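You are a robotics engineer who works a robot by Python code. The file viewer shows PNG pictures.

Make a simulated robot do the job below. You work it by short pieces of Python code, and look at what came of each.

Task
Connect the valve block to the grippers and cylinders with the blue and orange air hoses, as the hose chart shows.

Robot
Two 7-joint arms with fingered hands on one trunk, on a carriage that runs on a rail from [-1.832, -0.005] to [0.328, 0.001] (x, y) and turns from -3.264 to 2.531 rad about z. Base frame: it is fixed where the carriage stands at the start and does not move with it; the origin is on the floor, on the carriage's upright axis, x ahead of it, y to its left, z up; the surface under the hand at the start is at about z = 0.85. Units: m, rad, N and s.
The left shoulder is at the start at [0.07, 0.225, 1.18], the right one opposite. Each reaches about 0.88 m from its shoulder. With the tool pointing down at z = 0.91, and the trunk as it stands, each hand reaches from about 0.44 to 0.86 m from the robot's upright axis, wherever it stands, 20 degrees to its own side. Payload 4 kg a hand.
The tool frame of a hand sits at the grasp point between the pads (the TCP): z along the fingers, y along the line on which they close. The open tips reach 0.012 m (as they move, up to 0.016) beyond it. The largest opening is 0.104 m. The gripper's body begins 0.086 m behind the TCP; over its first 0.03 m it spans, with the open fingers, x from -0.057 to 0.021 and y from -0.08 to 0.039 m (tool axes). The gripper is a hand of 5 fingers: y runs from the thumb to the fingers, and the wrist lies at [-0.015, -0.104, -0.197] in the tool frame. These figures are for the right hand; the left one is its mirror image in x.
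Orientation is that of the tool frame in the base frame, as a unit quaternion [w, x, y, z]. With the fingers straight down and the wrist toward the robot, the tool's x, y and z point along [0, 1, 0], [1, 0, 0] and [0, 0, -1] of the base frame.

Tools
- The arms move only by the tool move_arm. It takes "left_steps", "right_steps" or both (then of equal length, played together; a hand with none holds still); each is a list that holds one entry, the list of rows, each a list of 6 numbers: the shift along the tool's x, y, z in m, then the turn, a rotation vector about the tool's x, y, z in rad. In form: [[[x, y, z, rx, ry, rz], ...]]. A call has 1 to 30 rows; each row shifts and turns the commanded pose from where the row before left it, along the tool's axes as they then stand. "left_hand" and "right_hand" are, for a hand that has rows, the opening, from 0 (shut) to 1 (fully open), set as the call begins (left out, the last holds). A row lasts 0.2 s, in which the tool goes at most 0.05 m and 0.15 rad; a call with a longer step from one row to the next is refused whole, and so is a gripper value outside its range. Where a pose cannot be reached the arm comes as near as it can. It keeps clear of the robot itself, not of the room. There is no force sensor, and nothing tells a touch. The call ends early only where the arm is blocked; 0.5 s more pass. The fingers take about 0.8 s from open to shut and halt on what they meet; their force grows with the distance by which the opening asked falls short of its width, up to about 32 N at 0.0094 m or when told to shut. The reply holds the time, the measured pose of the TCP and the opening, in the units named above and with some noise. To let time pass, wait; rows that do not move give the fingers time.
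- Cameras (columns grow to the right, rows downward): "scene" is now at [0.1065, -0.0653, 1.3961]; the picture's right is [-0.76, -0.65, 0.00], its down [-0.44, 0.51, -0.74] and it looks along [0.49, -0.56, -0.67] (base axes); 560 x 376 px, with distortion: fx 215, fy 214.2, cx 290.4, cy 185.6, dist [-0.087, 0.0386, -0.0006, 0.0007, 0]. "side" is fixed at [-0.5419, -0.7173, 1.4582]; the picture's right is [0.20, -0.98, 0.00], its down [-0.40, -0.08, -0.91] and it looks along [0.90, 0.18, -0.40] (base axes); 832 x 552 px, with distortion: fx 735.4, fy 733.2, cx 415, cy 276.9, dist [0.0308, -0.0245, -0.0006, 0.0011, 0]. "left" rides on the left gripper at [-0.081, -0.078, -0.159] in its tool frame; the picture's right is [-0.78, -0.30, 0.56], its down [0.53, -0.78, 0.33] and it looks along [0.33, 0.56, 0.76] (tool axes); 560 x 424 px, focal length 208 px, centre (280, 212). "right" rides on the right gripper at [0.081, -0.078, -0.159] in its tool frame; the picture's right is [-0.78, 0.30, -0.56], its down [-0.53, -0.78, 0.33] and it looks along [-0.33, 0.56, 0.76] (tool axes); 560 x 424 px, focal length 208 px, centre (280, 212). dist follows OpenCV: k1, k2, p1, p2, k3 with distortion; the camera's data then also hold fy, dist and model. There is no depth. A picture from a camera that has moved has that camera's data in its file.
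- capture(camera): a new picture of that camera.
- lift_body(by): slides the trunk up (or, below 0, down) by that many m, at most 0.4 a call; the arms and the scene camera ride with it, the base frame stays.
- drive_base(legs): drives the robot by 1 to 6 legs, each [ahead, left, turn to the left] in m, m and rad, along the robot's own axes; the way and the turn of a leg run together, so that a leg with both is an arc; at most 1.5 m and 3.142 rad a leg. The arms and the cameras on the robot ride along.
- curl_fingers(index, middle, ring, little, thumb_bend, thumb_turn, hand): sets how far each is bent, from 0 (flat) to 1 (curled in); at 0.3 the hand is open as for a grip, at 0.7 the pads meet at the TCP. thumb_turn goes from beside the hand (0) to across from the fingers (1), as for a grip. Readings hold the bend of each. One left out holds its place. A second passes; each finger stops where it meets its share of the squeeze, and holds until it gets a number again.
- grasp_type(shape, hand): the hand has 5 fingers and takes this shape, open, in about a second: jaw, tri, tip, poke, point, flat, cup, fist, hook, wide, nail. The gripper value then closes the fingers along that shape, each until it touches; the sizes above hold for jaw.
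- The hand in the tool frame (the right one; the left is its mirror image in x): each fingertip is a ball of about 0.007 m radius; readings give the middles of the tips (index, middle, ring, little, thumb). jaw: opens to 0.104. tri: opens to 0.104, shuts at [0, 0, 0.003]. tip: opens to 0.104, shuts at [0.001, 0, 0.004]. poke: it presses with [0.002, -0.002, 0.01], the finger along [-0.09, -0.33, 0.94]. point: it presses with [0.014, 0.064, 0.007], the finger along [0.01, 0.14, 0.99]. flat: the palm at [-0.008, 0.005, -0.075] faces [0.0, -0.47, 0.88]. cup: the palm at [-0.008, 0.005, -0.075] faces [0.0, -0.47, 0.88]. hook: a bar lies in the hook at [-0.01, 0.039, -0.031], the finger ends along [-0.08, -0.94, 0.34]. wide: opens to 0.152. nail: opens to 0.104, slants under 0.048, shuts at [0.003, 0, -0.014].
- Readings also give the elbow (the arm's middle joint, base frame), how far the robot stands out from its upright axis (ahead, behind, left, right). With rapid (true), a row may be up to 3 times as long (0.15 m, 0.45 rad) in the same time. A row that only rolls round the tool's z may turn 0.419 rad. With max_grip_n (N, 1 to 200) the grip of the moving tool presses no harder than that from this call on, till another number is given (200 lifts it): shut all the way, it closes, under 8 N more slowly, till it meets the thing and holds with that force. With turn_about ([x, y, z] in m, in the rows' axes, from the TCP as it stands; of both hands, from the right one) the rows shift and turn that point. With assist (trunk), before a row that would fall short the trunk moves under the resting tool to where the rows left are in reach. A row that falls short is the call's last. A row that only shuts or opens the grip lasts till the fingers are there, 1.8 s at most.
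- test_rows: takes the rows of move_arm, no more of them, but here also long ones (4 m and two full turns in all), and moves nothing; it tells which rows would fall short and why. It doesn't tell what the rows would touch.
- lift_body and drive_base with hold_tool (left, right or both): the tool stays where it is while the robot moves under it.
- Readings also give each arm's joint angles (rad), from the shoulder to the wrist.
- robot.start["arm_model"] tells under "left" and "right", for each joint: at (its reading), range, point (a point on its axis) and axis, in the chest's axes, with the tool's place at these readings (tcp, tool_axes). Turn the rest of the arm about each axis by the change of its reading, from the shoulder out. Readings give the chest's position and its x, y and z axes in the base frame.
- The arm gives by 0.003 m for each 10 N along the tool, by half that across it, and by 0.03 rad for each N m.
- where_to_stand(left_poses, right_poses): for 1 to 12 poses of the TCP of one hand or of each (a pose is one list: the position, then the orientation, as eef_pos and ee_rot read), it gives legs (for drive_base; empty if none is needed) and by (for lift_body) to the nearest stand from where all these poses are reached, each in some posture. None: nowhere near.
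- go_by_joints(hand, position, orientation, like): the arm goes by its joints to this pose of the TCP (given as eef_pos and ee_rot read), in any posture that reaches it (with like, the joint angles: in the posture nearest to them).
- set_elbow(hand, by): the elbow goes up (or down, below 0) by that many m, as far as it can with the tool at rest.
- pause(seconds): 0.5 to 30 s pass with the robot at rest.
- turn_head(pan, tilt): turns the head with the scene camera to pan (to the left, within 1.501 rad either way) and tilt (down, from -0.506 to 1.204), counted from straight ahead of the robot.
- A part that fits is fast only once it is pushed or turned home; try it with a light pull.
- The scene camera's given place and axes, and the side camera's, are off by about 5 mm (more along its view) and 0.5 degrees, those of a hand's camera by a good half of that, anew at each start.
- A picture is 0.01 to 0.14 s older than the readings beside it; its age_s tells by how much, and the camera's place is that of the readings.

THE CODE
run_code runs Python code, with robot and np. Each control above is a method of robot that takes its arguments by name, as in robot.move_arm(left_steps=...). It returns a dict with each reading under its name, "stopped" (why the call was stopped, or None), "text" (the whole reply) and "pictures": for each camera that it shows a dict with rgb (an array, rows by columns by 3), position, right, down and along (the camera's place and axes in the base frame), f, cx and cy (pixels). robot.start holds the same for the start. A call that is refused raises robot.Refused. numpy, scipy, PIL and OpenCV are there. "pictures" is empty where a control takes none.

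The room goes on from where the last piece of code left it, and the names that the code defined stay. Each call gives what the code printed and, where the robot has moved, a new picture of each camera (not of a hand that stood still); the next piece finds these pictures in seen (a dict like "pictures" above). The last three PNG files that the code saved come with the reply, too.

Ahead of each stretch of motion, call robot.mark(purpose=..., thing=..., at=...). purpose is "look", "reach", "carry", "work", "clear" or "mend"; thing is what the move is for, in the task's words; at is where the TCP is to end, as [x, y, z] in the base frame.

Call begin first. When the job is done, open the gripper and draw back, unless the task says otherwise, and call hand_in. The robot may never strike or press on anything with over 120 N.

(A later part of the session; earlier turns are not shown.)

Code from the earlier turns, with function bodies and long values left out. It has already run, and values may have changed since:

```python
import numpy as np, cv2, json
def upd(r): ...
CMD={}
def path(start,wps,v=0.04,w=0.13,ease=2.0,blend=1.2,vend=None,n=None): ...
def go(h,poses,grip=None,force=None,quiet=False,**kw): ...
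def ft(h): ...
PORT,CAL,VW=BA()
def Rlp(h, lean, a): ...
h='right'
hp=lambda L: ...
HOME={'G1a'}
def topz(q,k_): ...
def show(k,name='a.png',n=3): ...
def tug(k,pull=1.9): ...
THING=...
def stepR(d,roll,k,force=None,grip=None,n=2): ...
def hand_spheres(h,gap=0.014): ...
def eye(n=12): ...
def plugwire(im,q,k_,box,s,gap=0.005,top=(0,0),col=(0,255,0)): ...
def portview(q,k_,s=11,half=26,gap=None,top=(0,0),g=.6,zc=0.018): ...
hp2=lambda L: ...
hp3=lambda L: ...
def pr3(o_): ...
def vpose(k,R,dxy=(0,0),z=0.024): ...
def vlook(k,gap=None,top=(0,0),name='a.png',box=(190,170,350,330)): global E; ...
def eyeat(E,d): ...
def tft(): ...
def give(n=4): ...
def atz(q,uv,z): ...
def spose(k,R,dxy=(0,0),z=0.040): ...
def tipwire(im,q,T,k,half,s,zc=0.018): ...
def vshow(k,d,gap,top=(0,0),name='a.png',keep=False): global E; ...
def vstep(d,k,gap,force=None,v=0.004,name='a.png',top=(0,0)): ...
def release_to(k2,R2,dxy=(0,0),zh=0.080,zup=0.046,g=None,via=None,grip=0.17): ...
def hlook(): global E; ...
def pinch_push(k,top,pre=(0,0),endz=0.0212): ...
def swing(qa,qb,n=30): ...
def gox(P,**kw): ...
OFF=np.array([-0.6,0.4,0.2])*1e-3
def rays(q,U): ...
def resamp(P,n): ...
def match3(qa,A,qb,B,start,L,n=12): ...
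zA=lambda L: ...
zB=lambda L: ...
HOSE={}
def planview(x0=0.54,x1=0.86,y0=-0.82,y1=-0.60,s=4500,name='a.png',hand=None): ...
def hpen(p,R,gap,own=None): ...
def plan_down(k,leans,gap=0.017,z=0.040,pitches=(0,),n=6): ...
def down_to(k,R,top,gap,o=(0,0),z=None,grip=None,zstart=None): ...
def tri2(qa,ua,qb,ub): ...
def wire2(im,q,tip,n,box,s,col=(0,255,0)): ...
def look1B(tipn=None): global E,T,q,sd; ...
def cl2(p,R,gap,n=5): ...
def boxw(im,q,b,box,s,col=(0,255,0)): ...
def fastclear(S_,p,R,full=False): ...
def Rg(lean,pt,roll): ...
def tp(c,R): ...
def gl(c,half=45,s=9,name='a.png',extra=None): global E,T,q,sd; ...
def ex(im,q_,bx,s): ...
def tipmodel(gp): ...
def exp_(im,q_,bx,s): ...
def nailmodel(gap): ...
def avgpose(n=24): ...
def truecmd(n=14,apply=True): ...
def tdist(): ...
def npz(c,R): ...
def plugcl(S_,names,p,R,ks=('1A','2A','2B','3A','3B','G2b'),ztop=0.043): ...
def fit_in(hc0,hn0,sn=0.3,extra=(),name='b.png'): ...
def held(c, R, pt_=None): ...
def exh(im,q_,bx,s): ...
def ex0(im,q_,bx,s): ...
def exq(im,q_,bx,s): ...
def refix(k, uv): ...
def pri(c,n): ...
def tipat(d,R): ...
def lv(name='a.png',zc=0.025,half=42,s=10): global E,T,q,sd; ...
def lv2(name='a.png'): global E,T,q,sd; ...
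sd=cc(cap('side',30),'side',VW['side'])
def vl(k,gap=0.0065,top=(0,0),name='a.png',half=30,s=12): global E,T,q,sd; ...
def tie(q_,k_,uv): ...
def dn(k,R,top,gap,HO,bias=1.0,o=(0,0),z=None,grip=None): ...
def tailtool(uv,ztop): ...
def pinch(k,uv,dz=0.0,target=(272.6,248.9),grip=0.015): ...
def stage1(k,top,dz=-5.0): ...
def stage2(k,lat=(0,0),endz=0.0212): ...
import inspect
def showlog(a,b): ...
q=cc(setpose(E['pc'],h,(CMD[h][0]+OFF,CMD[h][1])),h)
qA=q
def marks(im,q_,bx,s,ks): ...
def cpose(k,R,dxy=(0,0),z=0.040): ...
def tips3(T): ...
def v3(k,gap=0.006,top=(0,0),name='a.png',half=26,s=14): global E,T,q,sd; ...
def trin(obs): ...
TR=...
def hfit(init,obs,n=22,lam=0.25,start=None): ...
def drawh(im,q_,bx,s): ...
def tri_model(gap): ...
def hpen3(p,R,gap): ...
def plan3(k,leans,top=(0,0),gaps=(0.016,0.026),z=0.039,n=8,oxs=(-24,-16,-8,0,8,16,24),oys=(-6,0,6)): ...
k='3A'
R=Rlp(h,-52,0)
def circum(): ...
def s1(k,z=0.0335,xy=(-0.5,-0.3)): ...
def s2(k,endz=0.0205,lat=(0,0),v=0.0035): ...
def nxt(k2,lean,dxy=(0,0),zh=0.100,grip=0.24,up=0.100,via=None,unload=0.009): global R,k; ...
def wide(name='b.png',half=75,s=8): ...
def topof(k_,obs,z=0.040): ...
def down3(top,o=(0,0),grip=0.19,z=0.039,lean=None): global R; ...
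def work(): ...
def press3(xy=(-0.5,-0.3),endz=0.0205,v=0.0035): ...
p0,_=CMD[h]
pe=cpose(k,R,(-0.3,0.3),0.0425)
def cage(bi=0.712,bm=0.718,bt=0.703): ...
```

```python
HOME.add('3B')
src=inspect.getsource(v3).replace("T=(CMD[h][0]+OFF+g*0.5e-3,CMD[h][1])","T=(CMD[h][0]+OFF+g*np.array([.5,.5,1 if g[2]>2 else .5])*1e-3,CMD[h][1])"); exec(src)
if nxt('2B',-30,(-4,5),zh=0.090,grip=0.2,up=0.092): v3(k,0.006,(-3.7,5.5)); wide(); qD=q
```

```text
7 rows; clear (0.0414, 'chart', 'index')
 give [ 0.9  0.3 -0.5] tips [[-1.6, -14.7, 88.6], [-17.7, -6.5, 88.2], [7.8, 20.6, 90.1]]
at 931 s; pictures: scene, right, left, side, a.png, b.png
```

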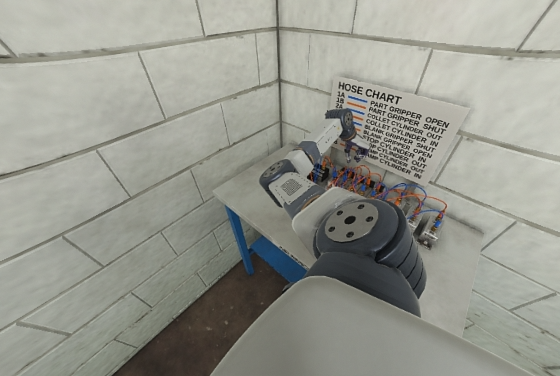

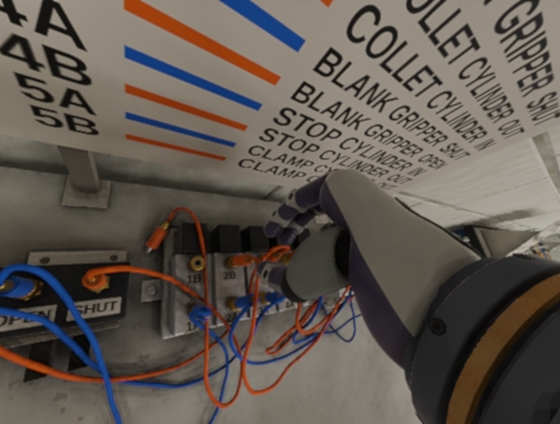

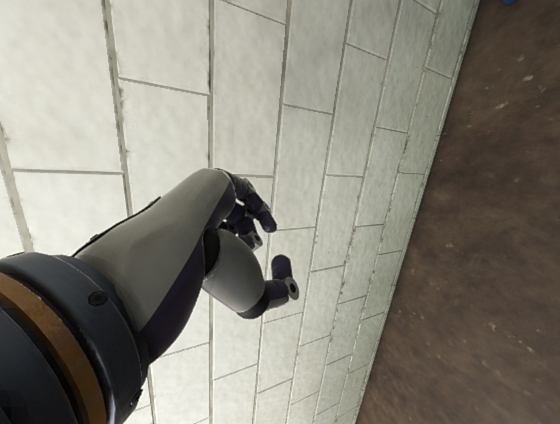

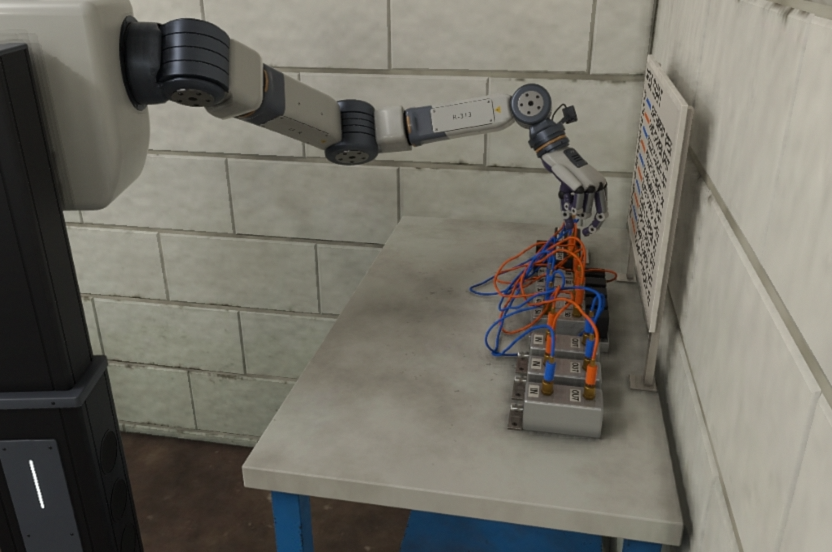

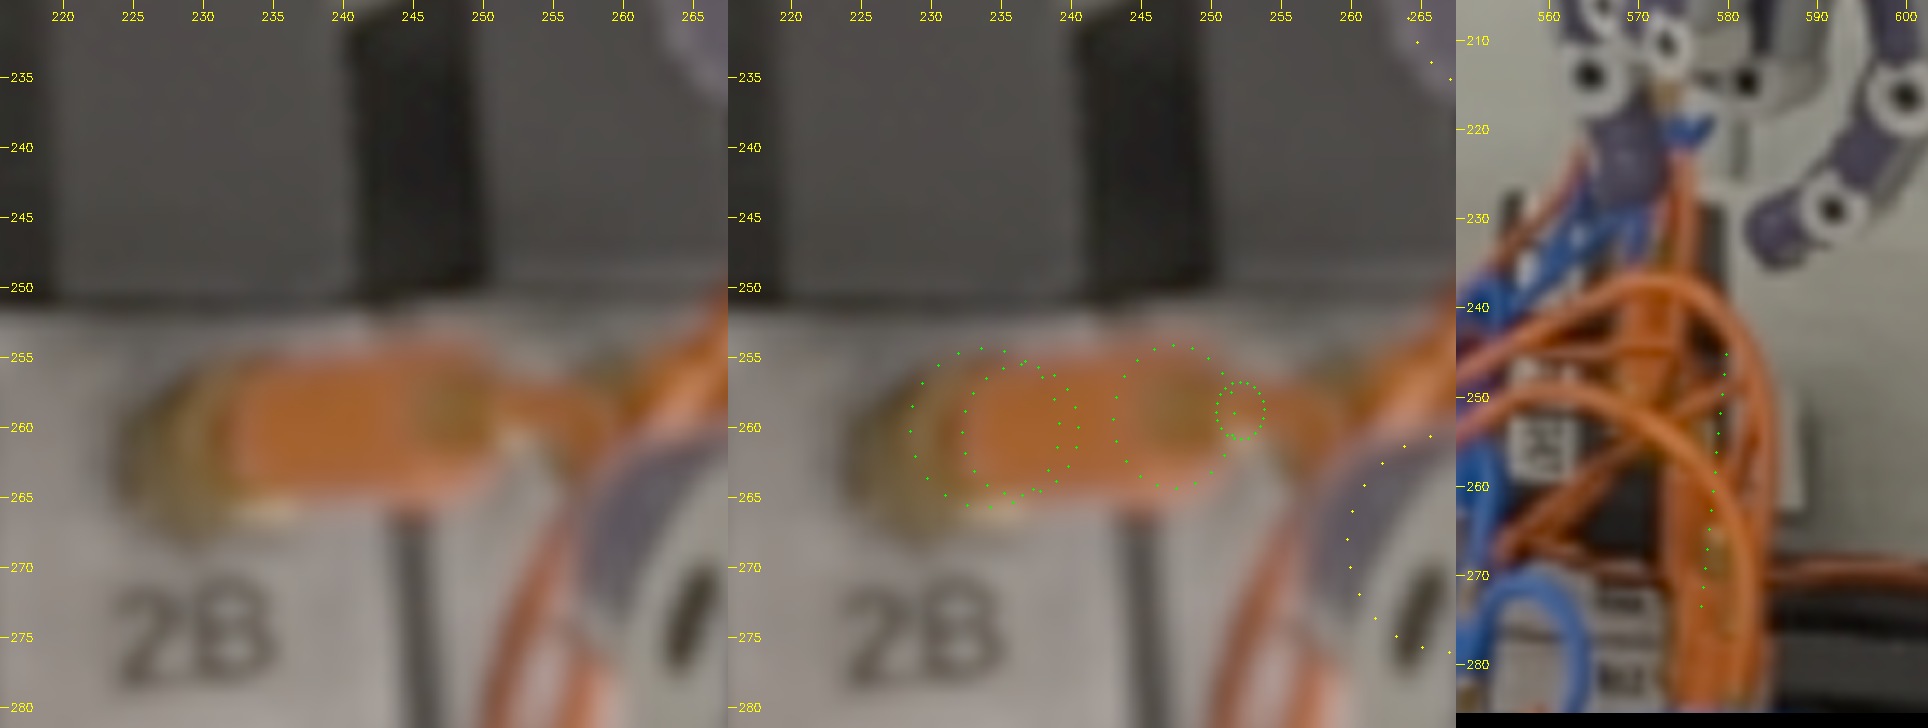

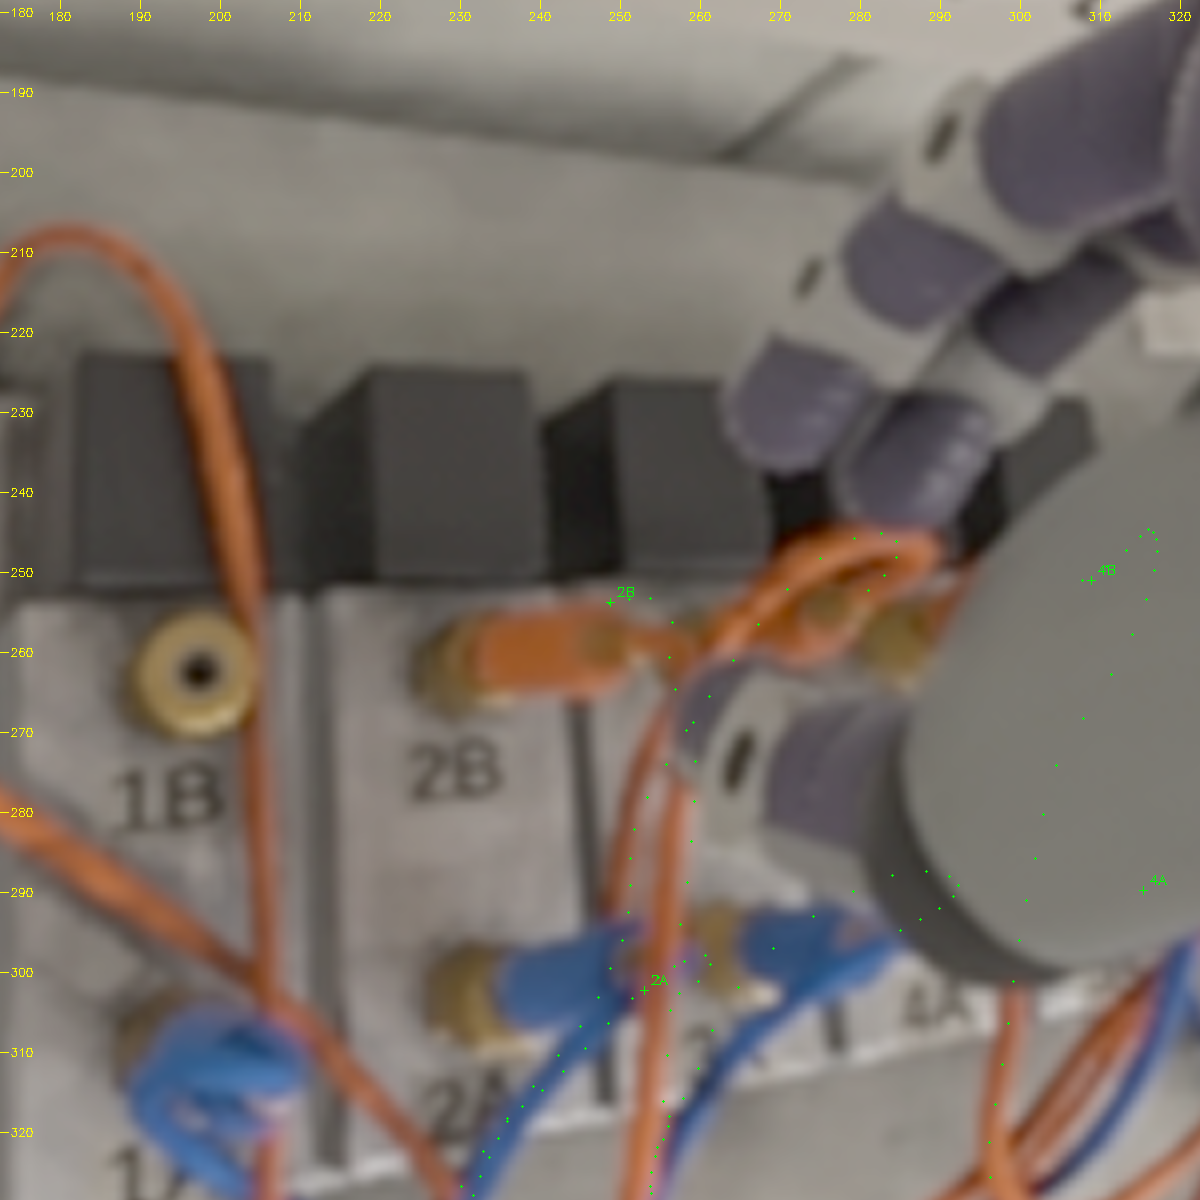

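```python
X=HOSE['2B'].copy(); w_=np.clip(1-np.arange(len(X))/14,0,1)[:,None]; HOSE['2B']=X+w_*np.array([-0.0035,0.0055,-0.001])
plan3('2B',[-50,-40,-30,-20],top=(-3.5,5.5),gaps=(0.016,0.022),n=6,oxs=(-8,0,4,8),oys=(-4,0,4),z=0.042)
```

```text
(2.3, -20, 0.016, (4, 0), -2.1, ('3B', 'mid'), 'sweep', -1.4, 'upper', 3.8)
   (2.6, -20, 0.016, (8, 0), -5.1, ('2B', 'mid'), 'sweep', -2.0, 'upper', 3.8)
   (2.6, -20, 0.016, (8, 4), -3.6, ('2B', 'thumb'), 'sweep', -2.0, 'upper', 3.8)
   (2.6, -20, 0.022, (4, 0), -3.0, ('2B', 'thumb'), 'sweep', -2.0, 'upper', 3.3)
   (2.8, -20, 0.022, (8, 0), -6.9, ('2B', 'thumb'), 'sweep', -2.5, 'upper', 3.3)
   (2.9, -30, 0.016, (8, 0), -3.4, ('3B', 'mid'), 'sweep', -3.9, 'upper', 4.8)
at 931 s; pictures: none, as the robot has not moved
```

```python
top=(-3.5,5.5)
if down3(top,o=(6,0),grip=0.17,z=0.0425,lean=-24):
    print(give(0)[0].round(1)); work(); cage(0.710,0.714,0.703); v3(k,0.006,top)
```

```text
[ 0.6  0.4 -0.1]
 tips idx [5.6 1.1 2.2] mid [-11.2   4.5   1.9] thumb [-0.2 -8.6  3.4] bend [0.72, 0.71, 0.95, 0.96, 0.7, 1.0]
 cage centre [-3.4 -0.1] R 9.1 z [2.2 1.9 3.4]
 give [0.5 0.3 0.1] tips [[3.8, 2.1, 43.2], [-12.9, 5.8, 43.5], [2.4, 13.3, 42.0]]
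at 935 s; pictures: scene, right, side, a.png
```

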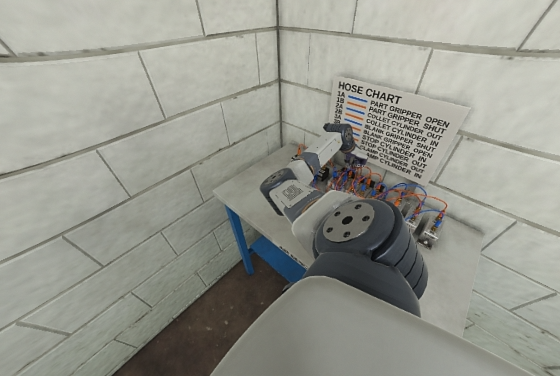

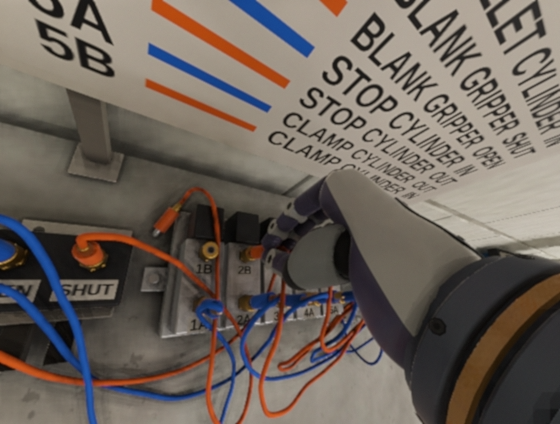

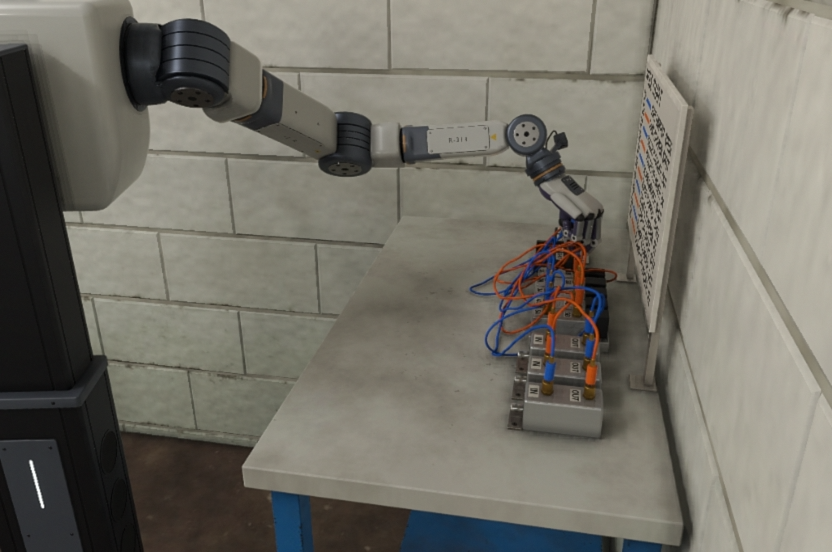

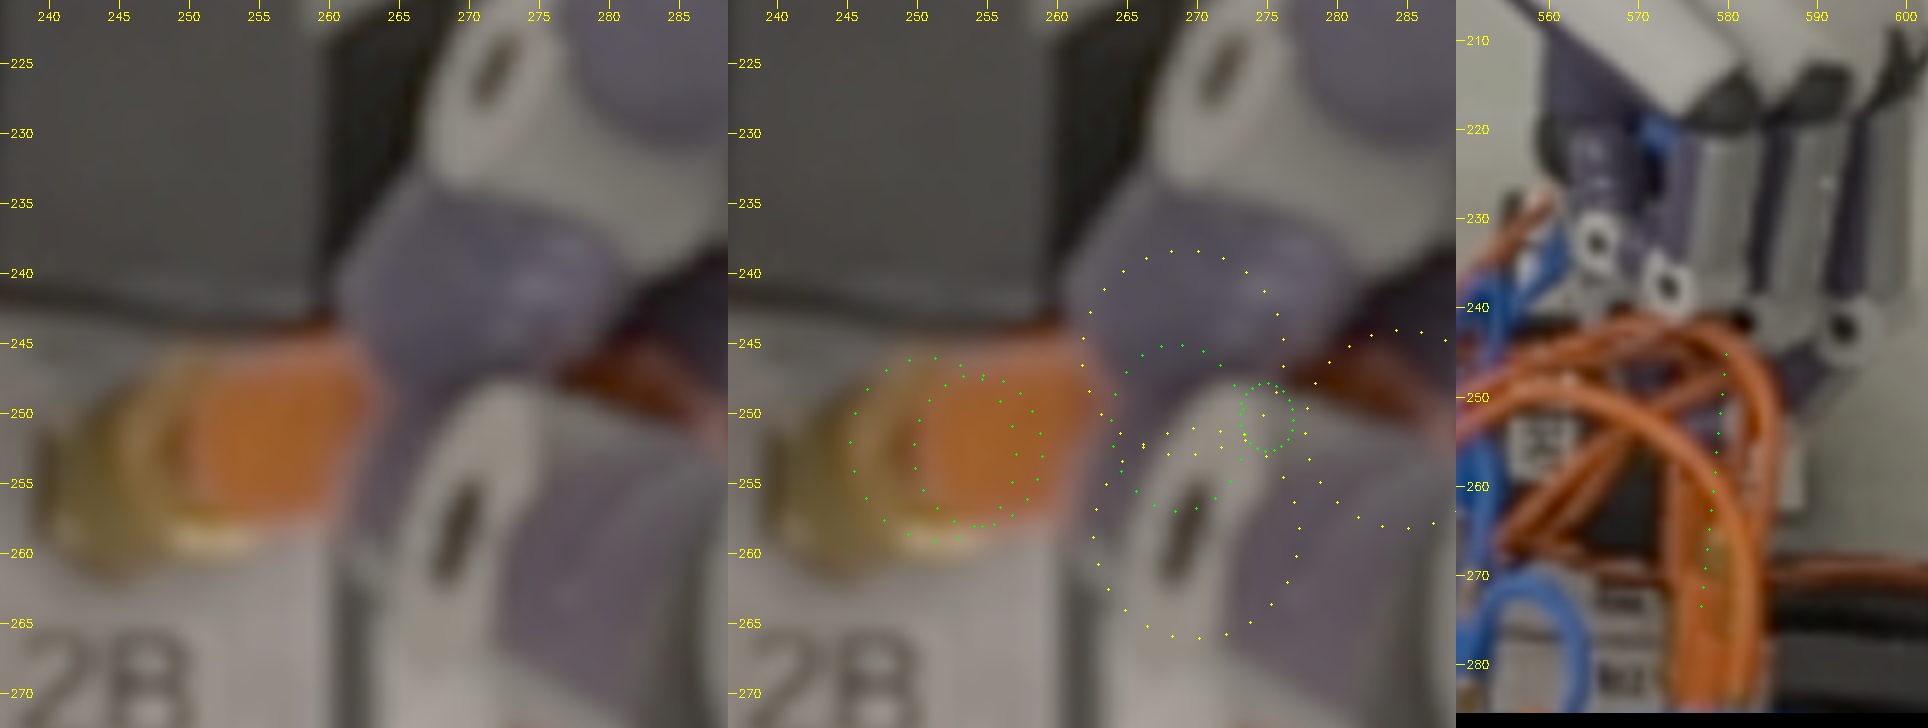

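```python
TC3=np.array([-0.0028,0.0007,0.0026])
s1(k,z=0.0335,xy=(-0.5,-0.5)); v3(k,0.006,(0,0))
```

```text
tips idx [5.9 4.6 3.5] mid [-12.2   4.7   2.2] thumb [ 0.  -6.7  2.9] bend [0.7, 0.71, 0.95, 0.96, 0.71, 1.0]
 cage centre [-3.2  2.1] R 9.4 z [3.5 2.2 2.9]
 tips z 38.3  ~16 N
 give [-1.3 -0.8  4.8] tips [[5.2, -8.0, 37.4], [-11.4, -0.8, 38.7], [4.4, 4.7, 38.0]]
at 940 s; pictures: scene, right, side, a.png
```

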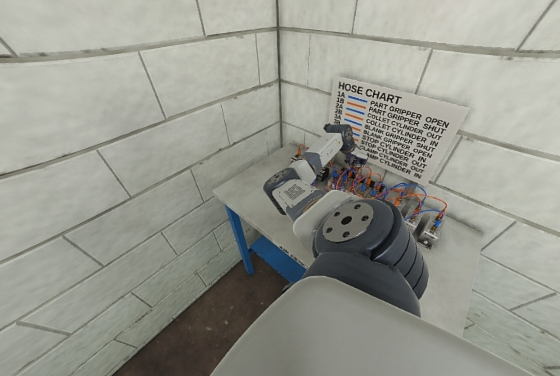

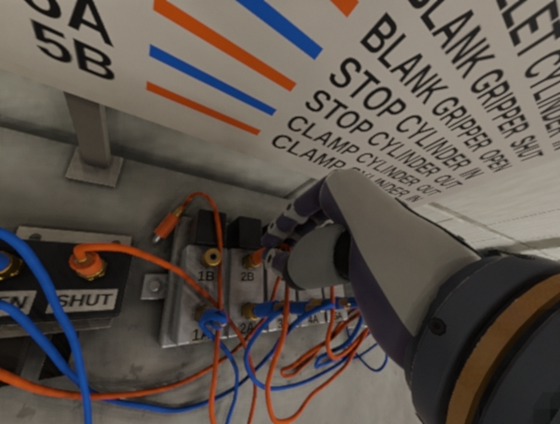

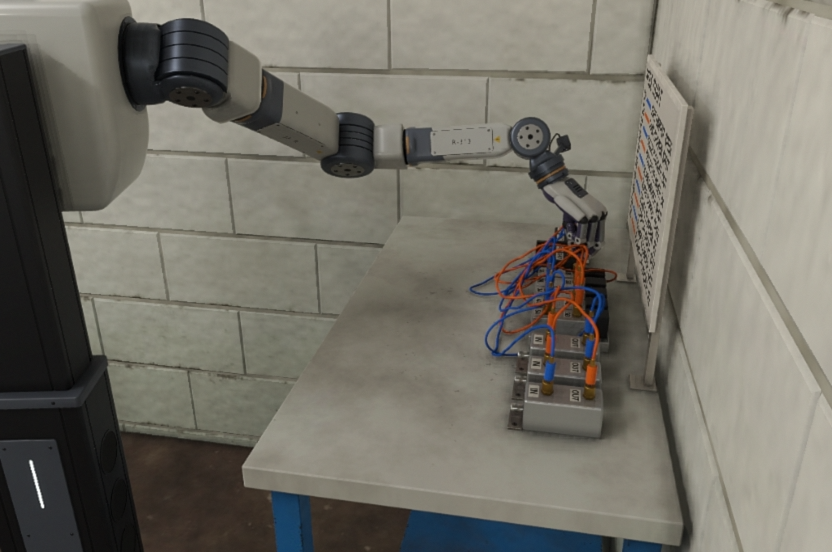

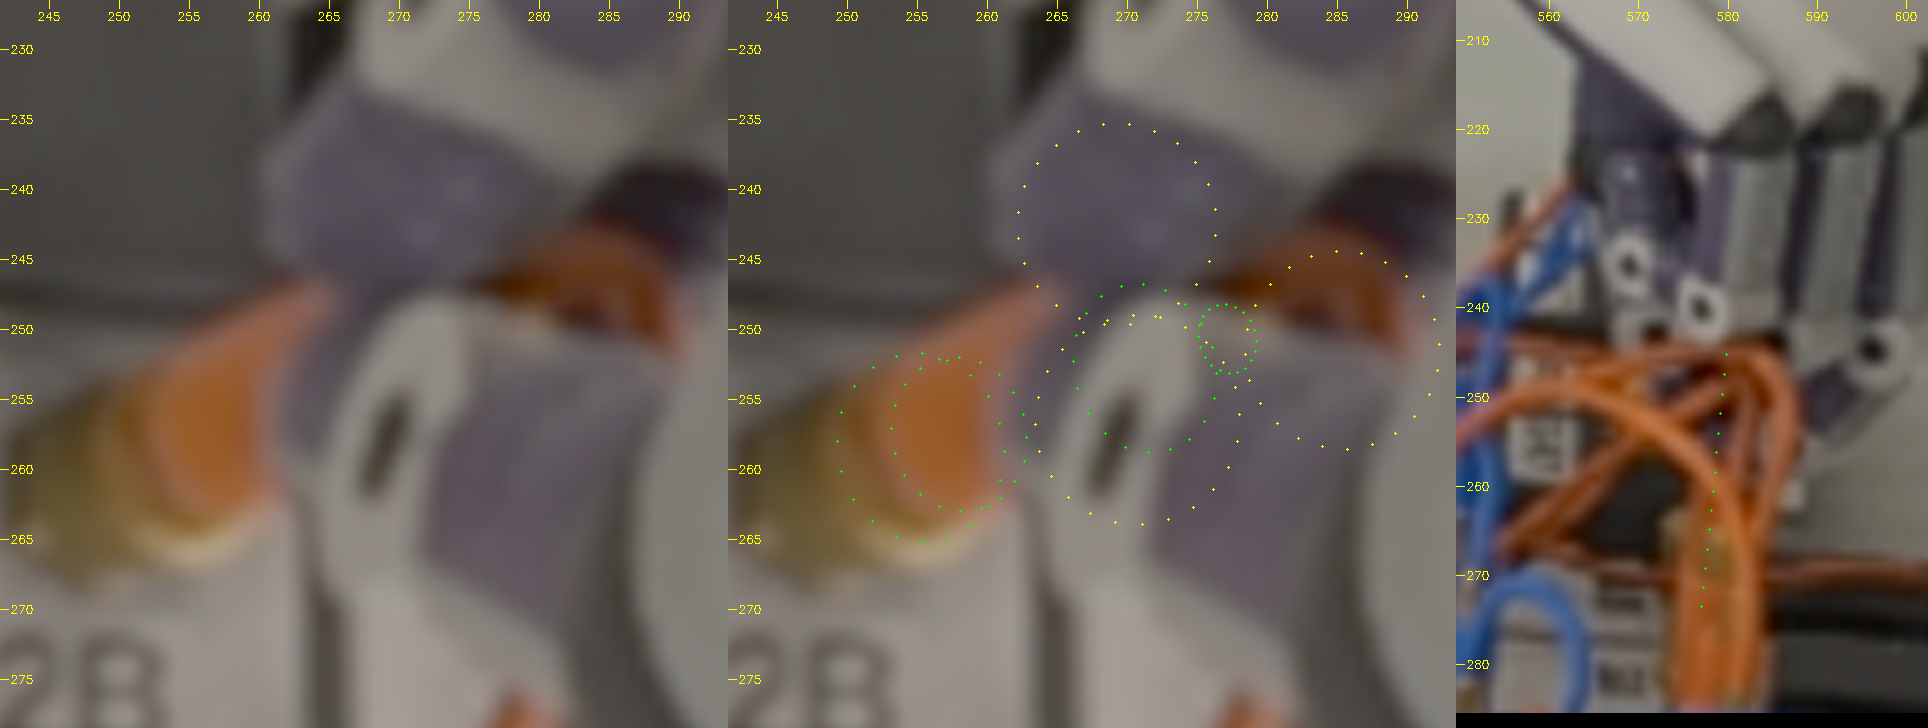

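```python
g=s2(k,lat=(0.9,2.3),v=0.004); v3(k,0.0,(0,0))
```

```text
tips idx [5.3 5.1 3.1] mid [-10.    2.1   0.1] thumb [-1.2 -9.4  3.4] bend [0.71, 0.72, 0.95, 0.96, 0.7, 1.0]
 cage centre [-1.5 -0.5] R 8.9 z [3.1 0.1 3.4]
 tips z 31.6  ~37 N
 give [-1.4 -1.  11.1] tips [[5.3, -6.0, 31.1], [-7.5, 2.9, 34.1], [5.2, 9.9, 30.8]]
at 943 s; pictures: scene, right, side, a.png
```

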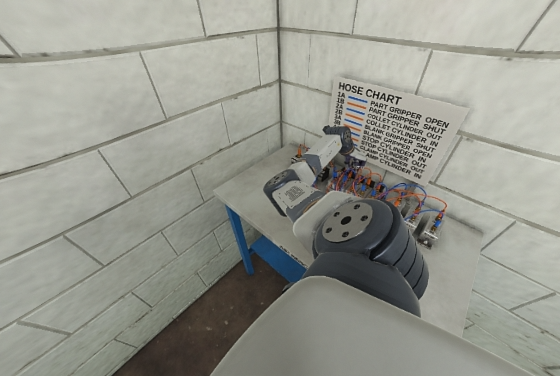

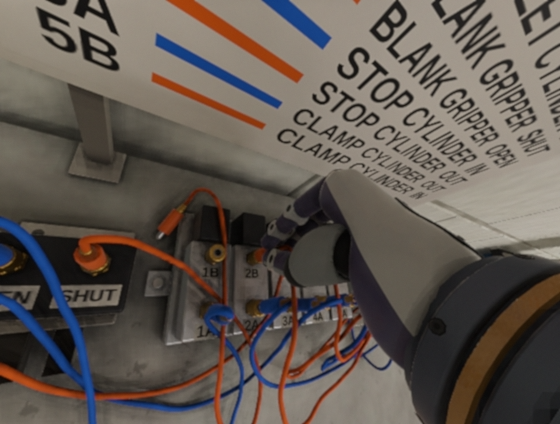

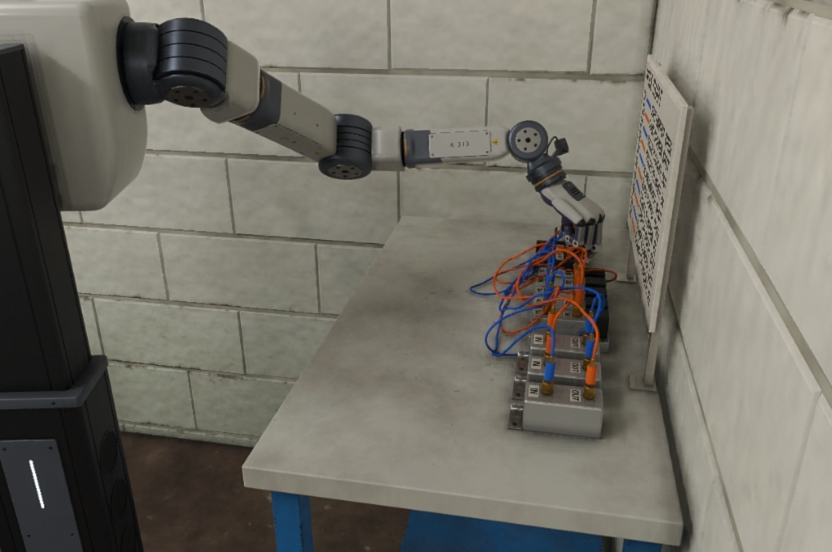

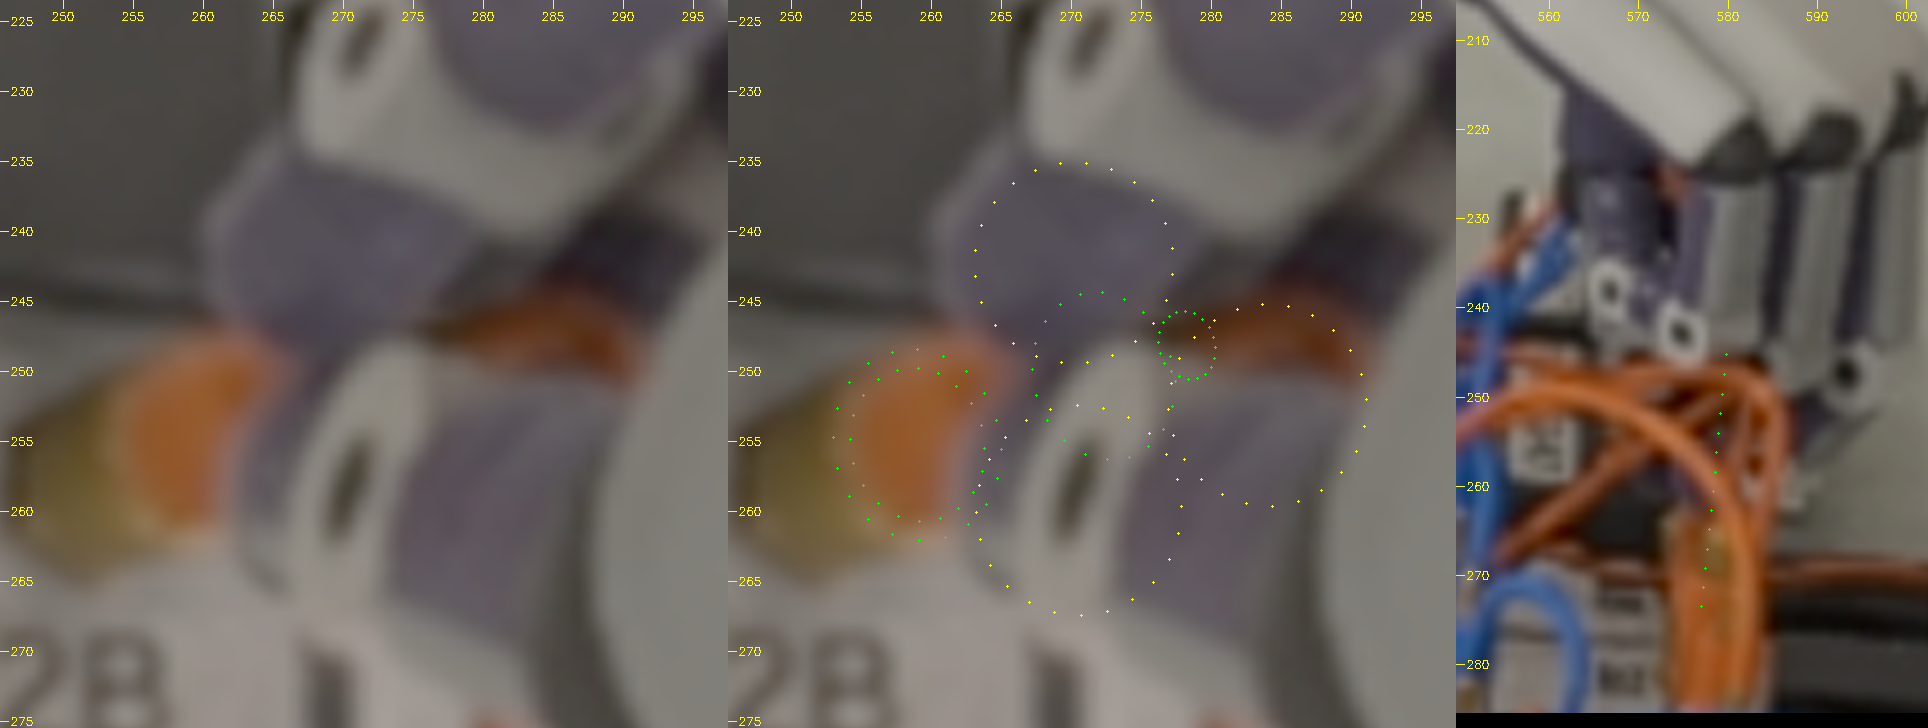

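```python
HOME.add('2B')
if nxt('2A',50,(0,-3),zh=0.092,grip=0.25,up=0.085,unload=0.010): v3(k,0.006,(-4,1)); wide(); qE=q
```

```text
15 rows; clear (0.042, 'chart', 'index')
 give [-0.8  0.1  0. ] tips [[22.1, -6.5, 90.7], [11.2, -19.8, 89.8], [-15.5, 13.0, 92.8]]
at 947 s; pictures: scene, right, left, side, a.png, b.png
```

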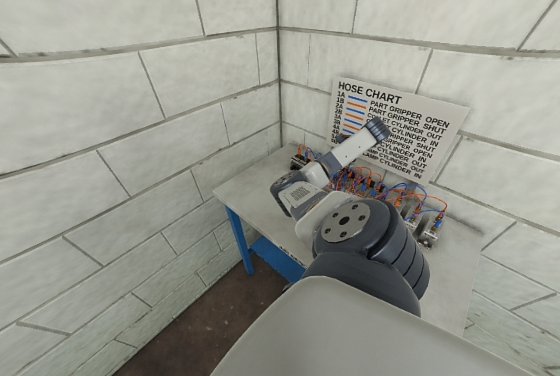

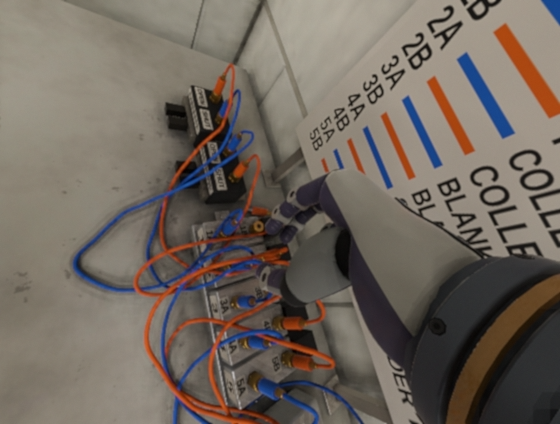

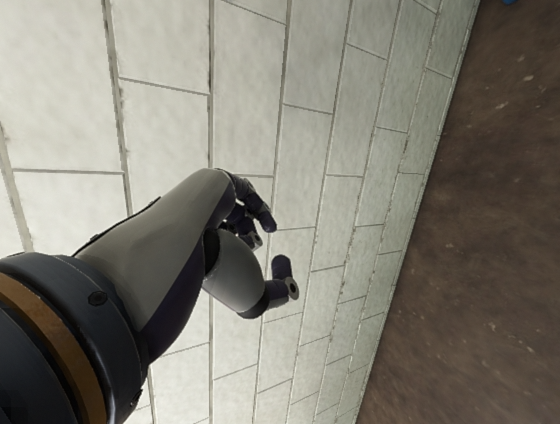

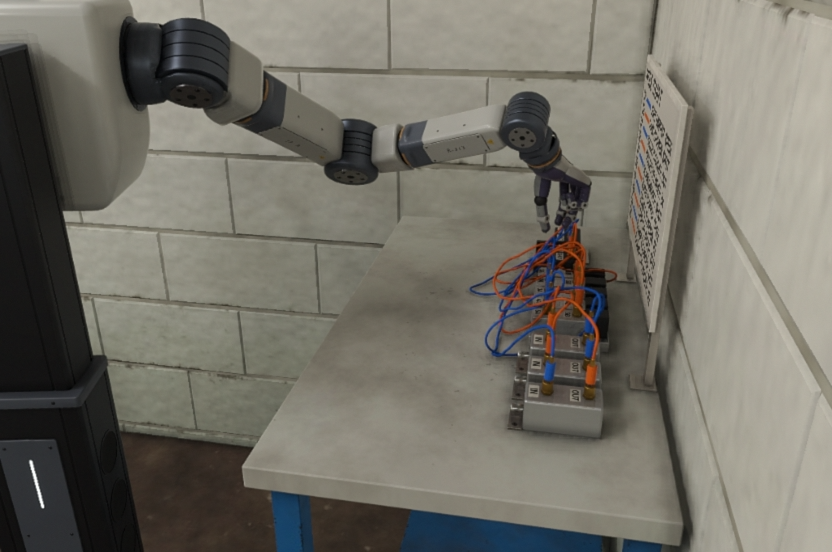

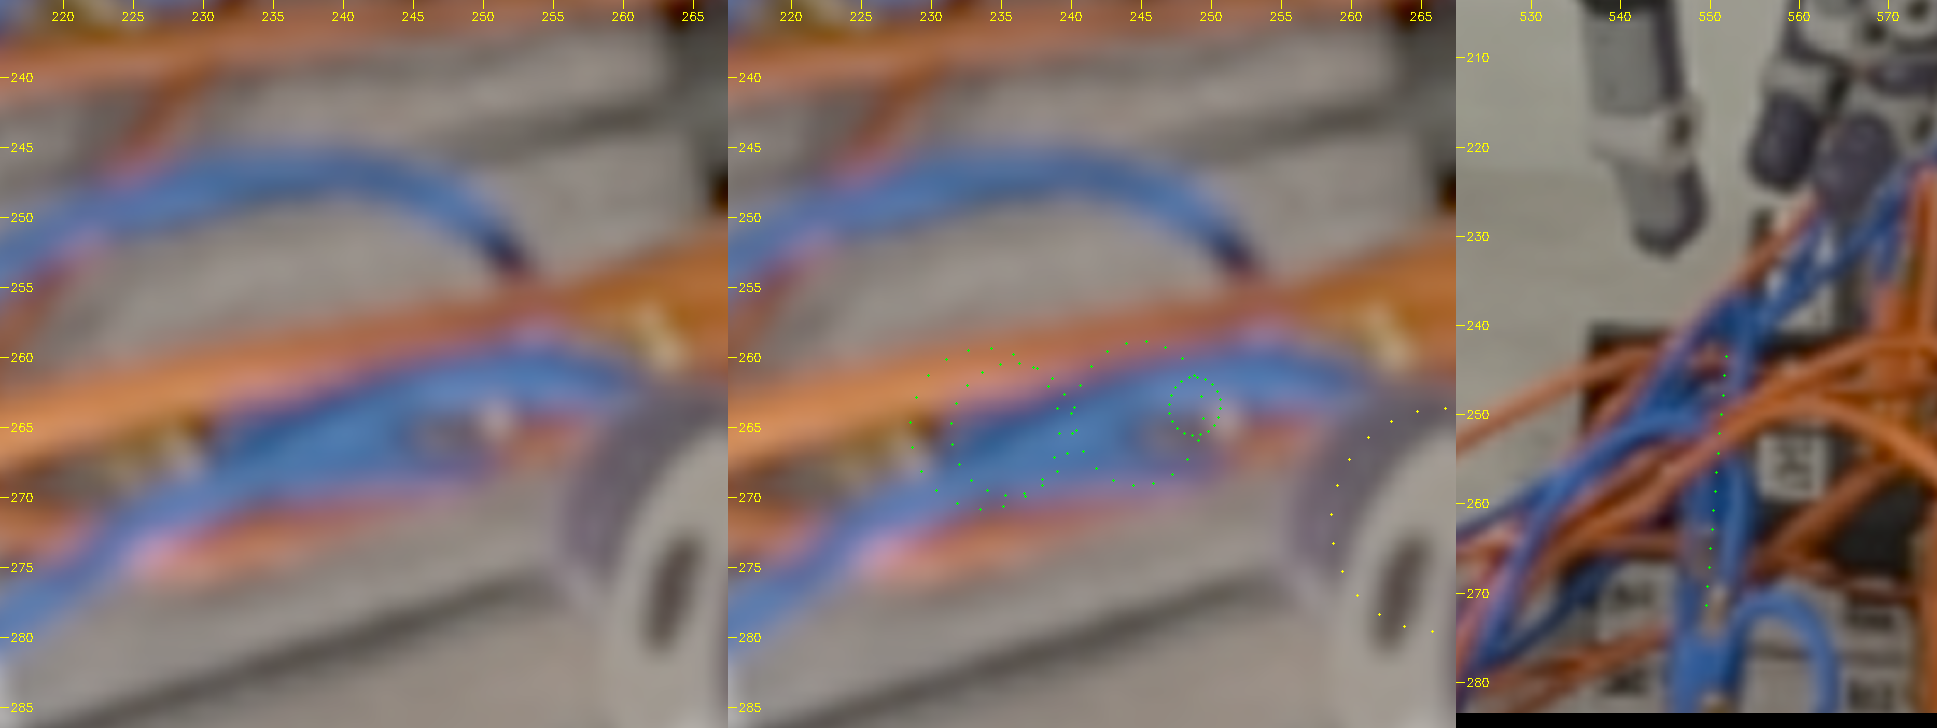

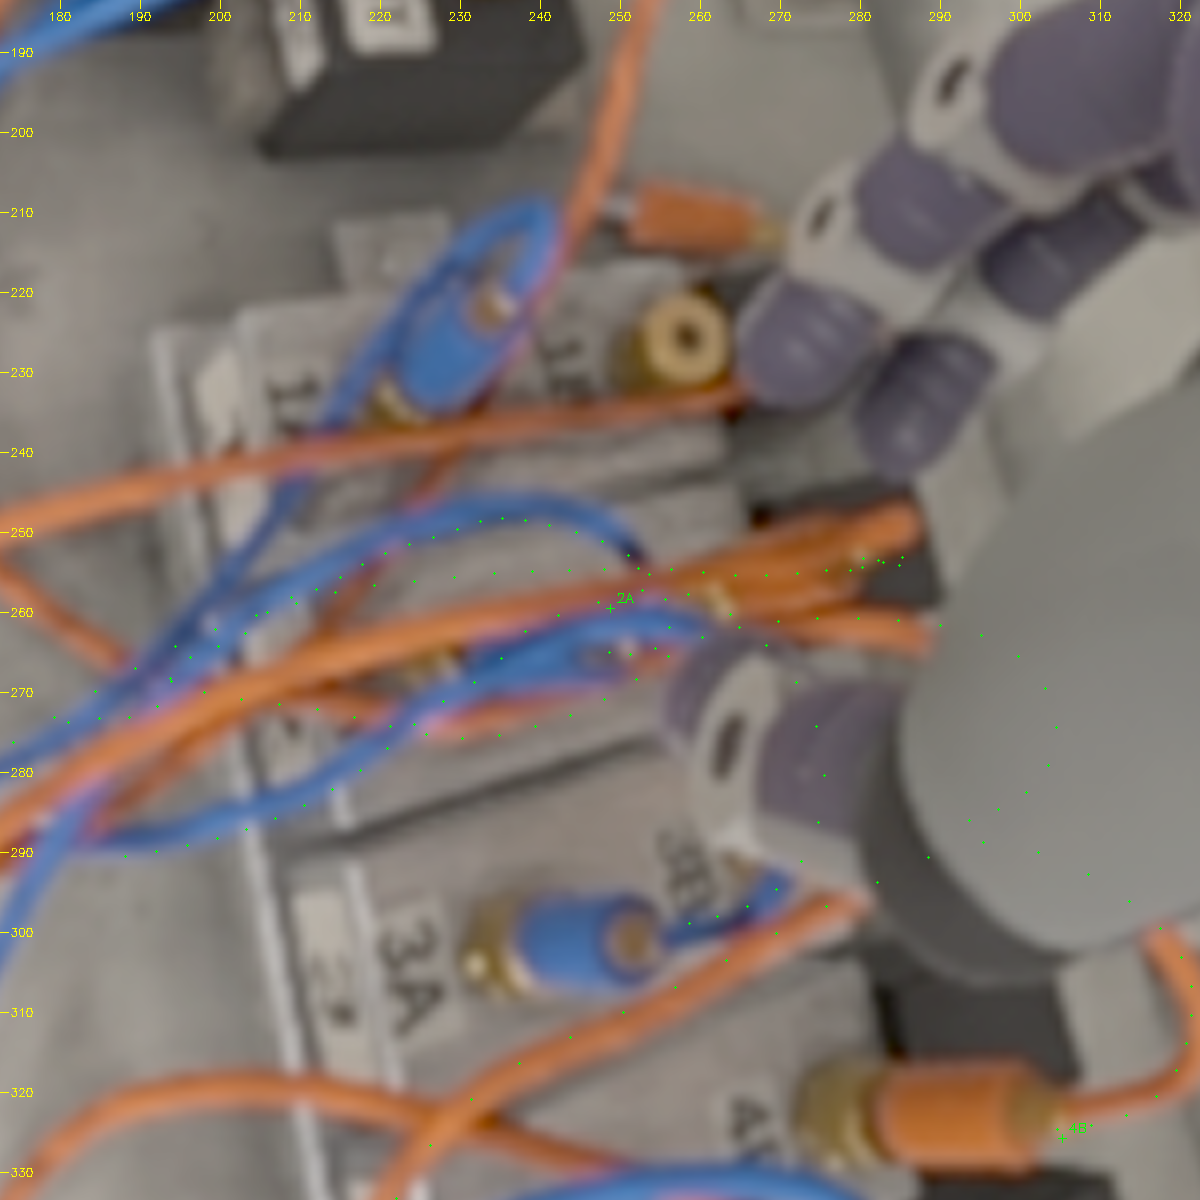

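```python
X=HOSE['2B'].copy(); X[0]=PORT['2B']+[0,0,0.036]
HOSE['2B']=hfit(X[::3],[(qE,[(286,249),(270,253),(250,258),(230,262.5),(210,268),(190,277),(175,287)]),(sd,[(560,243.5),(548,242.5),(540,242.5),(530,247)])])
X=HOSE['3A'].copy(); X[0]=PORT['3A']+[0,0,0.036]
HOSE['3A']=hfit(X[::3],[(qE,[(257,300),(265,298),(270,294),(260,263),(252,261),(243,263),(233,268),(224,274),(214,281),(200,286),(185,288.5)]),(qD,[(283,297),(272,303),(263,311),(257,321),(254,330)])])
X=HOSE['2A'].copy()
HOSE['2A']=hfit(X[::3],[(qE,[(250.5,263),(252,254),(247,249),(239,246.5),(228,248),(216,253),(203,261),(190,271)]),(qD,[(249,305),(241,312),(235,320),(231,330)]),(qA,TR['2A'][0])])
for kk in ('2B','3A','2A'): print(kk,((HOSE[kk][::4]-PORT['2A'])*1e3).round().astype(int).tolist())
def cage_model():
    S_,names=tri_model(-0.002); S_=S_.copy()
    for i,n_ in enumerate(names):
        w_=np.clip((S_[i,2]+0.083)/0.087,0,1)
        if n_=='index': S_[i,0]-=0.0034*w_; S_[i,1]-=0.0015*w_
        if n_=='mid': S_[i,0]-=0.002*w_; S_[i,1]-=0.0015*w_
        if n_=='thumb': S_[i,1]-=0.0015*w_
    return S_,names
def cagepen(k,lean,top,z=0.0425):
    R_=Rlp(h,lean,0); S_,names=cage_model(); X=S_[:,:3]@R_.T+cpose(k,R_,top,z)+OFF; low=S_[:,2]>-0.004; out={}
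    for kk,pts in HOSE.items():
        if kk==k: pts=pts[np.linalg.norm(pts[:,:2]-pts[0,:2],axis=1)>0.005]
        d=np.linalg.norm(X[:,None]-pts[None],axis=2).min(1)-S_[:,3]-0.002
        if d.min()<0: out[kk]=(round(float(-d[low].min()*1e3),1),round(float(-d[~low].min()*1e3),1))
    return out
for L_ in range(-50,101,15): print(L_,cagepen('2A',L_,(-3.5,-0.5)))
plan3('2A',[-50,-35,-20,0,20,35,50,65,80,95],top=(-3.5,-0.5),gaps=(0.018,0.026,0.036),n=12,oxs=(-16,-8,0,8,16),z=0.042)
planview(x0=0.62,x1=0.80,s=6000)
```

```text
rms px 0.09
 rms px 0.24
 rms px 0.53
2B [[0, -49, 36], [1, -49, 46], [1, -43, 53], [1, -34, 56], [1, -24, 56], [0, -15, 56], [0, -5, 56], [1, 5, 56], [1, 14, 56], [1, 23, 53], [2, 32, 49], [2, 40, 44], [1, 49, 40], [-1, 58, 36], [-4, 66, 34]]
3A [[-43, 0, 36], [-42, -2, 47], [-40, -5, 58], [-32, -6, 66], [-22, -5, 71], [-11, -1, 70], [-4, 4, 63], [-2, 10, 53], [-3, 16, 43], [-6, 21, 33], [-9, 27, 24], [-11, 32, 14], [-13, 37, 4], [-13, 43, -6], [-12, 49, -16]]
2A [[-5, 1, 41], [-3, 0, 47], [3, -1, 51], [9, 2, 49], [13, 6, 44], [16, 9, 39], [17, 13, 34], [17, 18, 28], [16, 22, 23], [17, 26, 17], [15, 31, 13], [13, 37, 9], [11, 43, 6], [7, 49, 4], [5, 55, 2]]
-50 {'3A': (-1.9, 6.5), '2B': (0.2, 1.5), '4B': (-21.4, 0.9), '2A': (5.8, 4.6)}
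-35 {'3A': (0.8, 1.8), '2B': (1.9, 4.8), '4B': (-22.5, 0.2), '2A': (3.0, 1.6)}
-20 {'3A': (3.5, 4.5), '2B': (2.2, 9.3), '4B': (-24.2, 4.5), '2A': (0.1, -1.3)}
-5 {'3A': (6.3, 7.0), '2B': (1.3, 8.4), '4B': (-26.5, 1.3)}
10 {'3A': (7.8, 7.5), '2B': (0.6, 5.6), '4B': (-29.3, 2.7), '2A': (0.9, -2.3)}
25 {'3A': (5.8, 5.0), '2B': (-0.6, 5.5), '4B': (-30.8, 0.7), '2A': (2.8, -0.2)}
40 {'3A': (2.8, 2.0), '2B': (1.4, 9.2), '2A': (5.4, 2.4)}
55 {'2B': (2.3, 5.7), '2A': (8.6, 4.7)}
70 {'2B': (1.8, 3.1), '2A': (6.9, 5.0)}
85 {'3A': (0.0, 2.3), '2B': (0.5, 0.6), '2A': (3.5, 2.9)}
100 {'3A': (2.7, 7.6), '2B': (1.0, 2.0), '2A': (2.0, 1.7)}
   (3.3, 50, 0.026, (0, 6), -2.1, ('3A', 'thumb'), 'sweep', -1.8, 'upper', 4.7)
   (3.5, 50, 0.026, (8, 0), -3.4, ('2B', 'mid'), 'sweep', -1.9, 'upper', 4.7)
   (3.6, 50, 0.036, (0, 0), -2.1, ('2B', 'mid'), 'sweep', -3.6, 'upper', 4.7)
   (3.7, 65, 0.036, (0, 0), -5.8, ('2A', 'index'), 'sweep', -2.5, 'upper', 5.0)
   (3.9, 50, 0.036, (0, 6), -6.5, ('3A', 'thumb'), 'sweep', -5.6, 'upper', 4.7)
   (4.0, 65, 0.036, (0, 6), -4.9, ('3A', 'thumb'), 'sweep', -2.5, 'upper', 5.0)
   (4.1, 50, 0.036, (8, 0), -7.2, ('2B', 'mid'), 'sweep', -6.5, 'upper', 4.7)
   (4.2, 50, 0.036, (8, -6), -2.7, ('2B', 'mid'), 'sweep', -2.6, 'upper', 4.7)
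   (4.2, 50, 0.036, (8, 6), -3.9, ('2B', 'thumb'), 'sweep', -2.4, 'upper', 4.7)
   (4.2, 65, 0.036, (-8, 0), -2.3, ('3A', 'thumb'), 'sweep', -2.5, 'upper', 5.0)
   (4.2, 65, 0.036, (8, 0), -6.9, ('2A', 'mid'), 'sweep', -2.2, 'upper', 5.0)
   (4.3, 65, 0.036, (8, 6), -7.4, ('3A', 'thumb'), 'sweep', -2.5, 'upper', 5.0)
at 947 s; pictures: a.png
```

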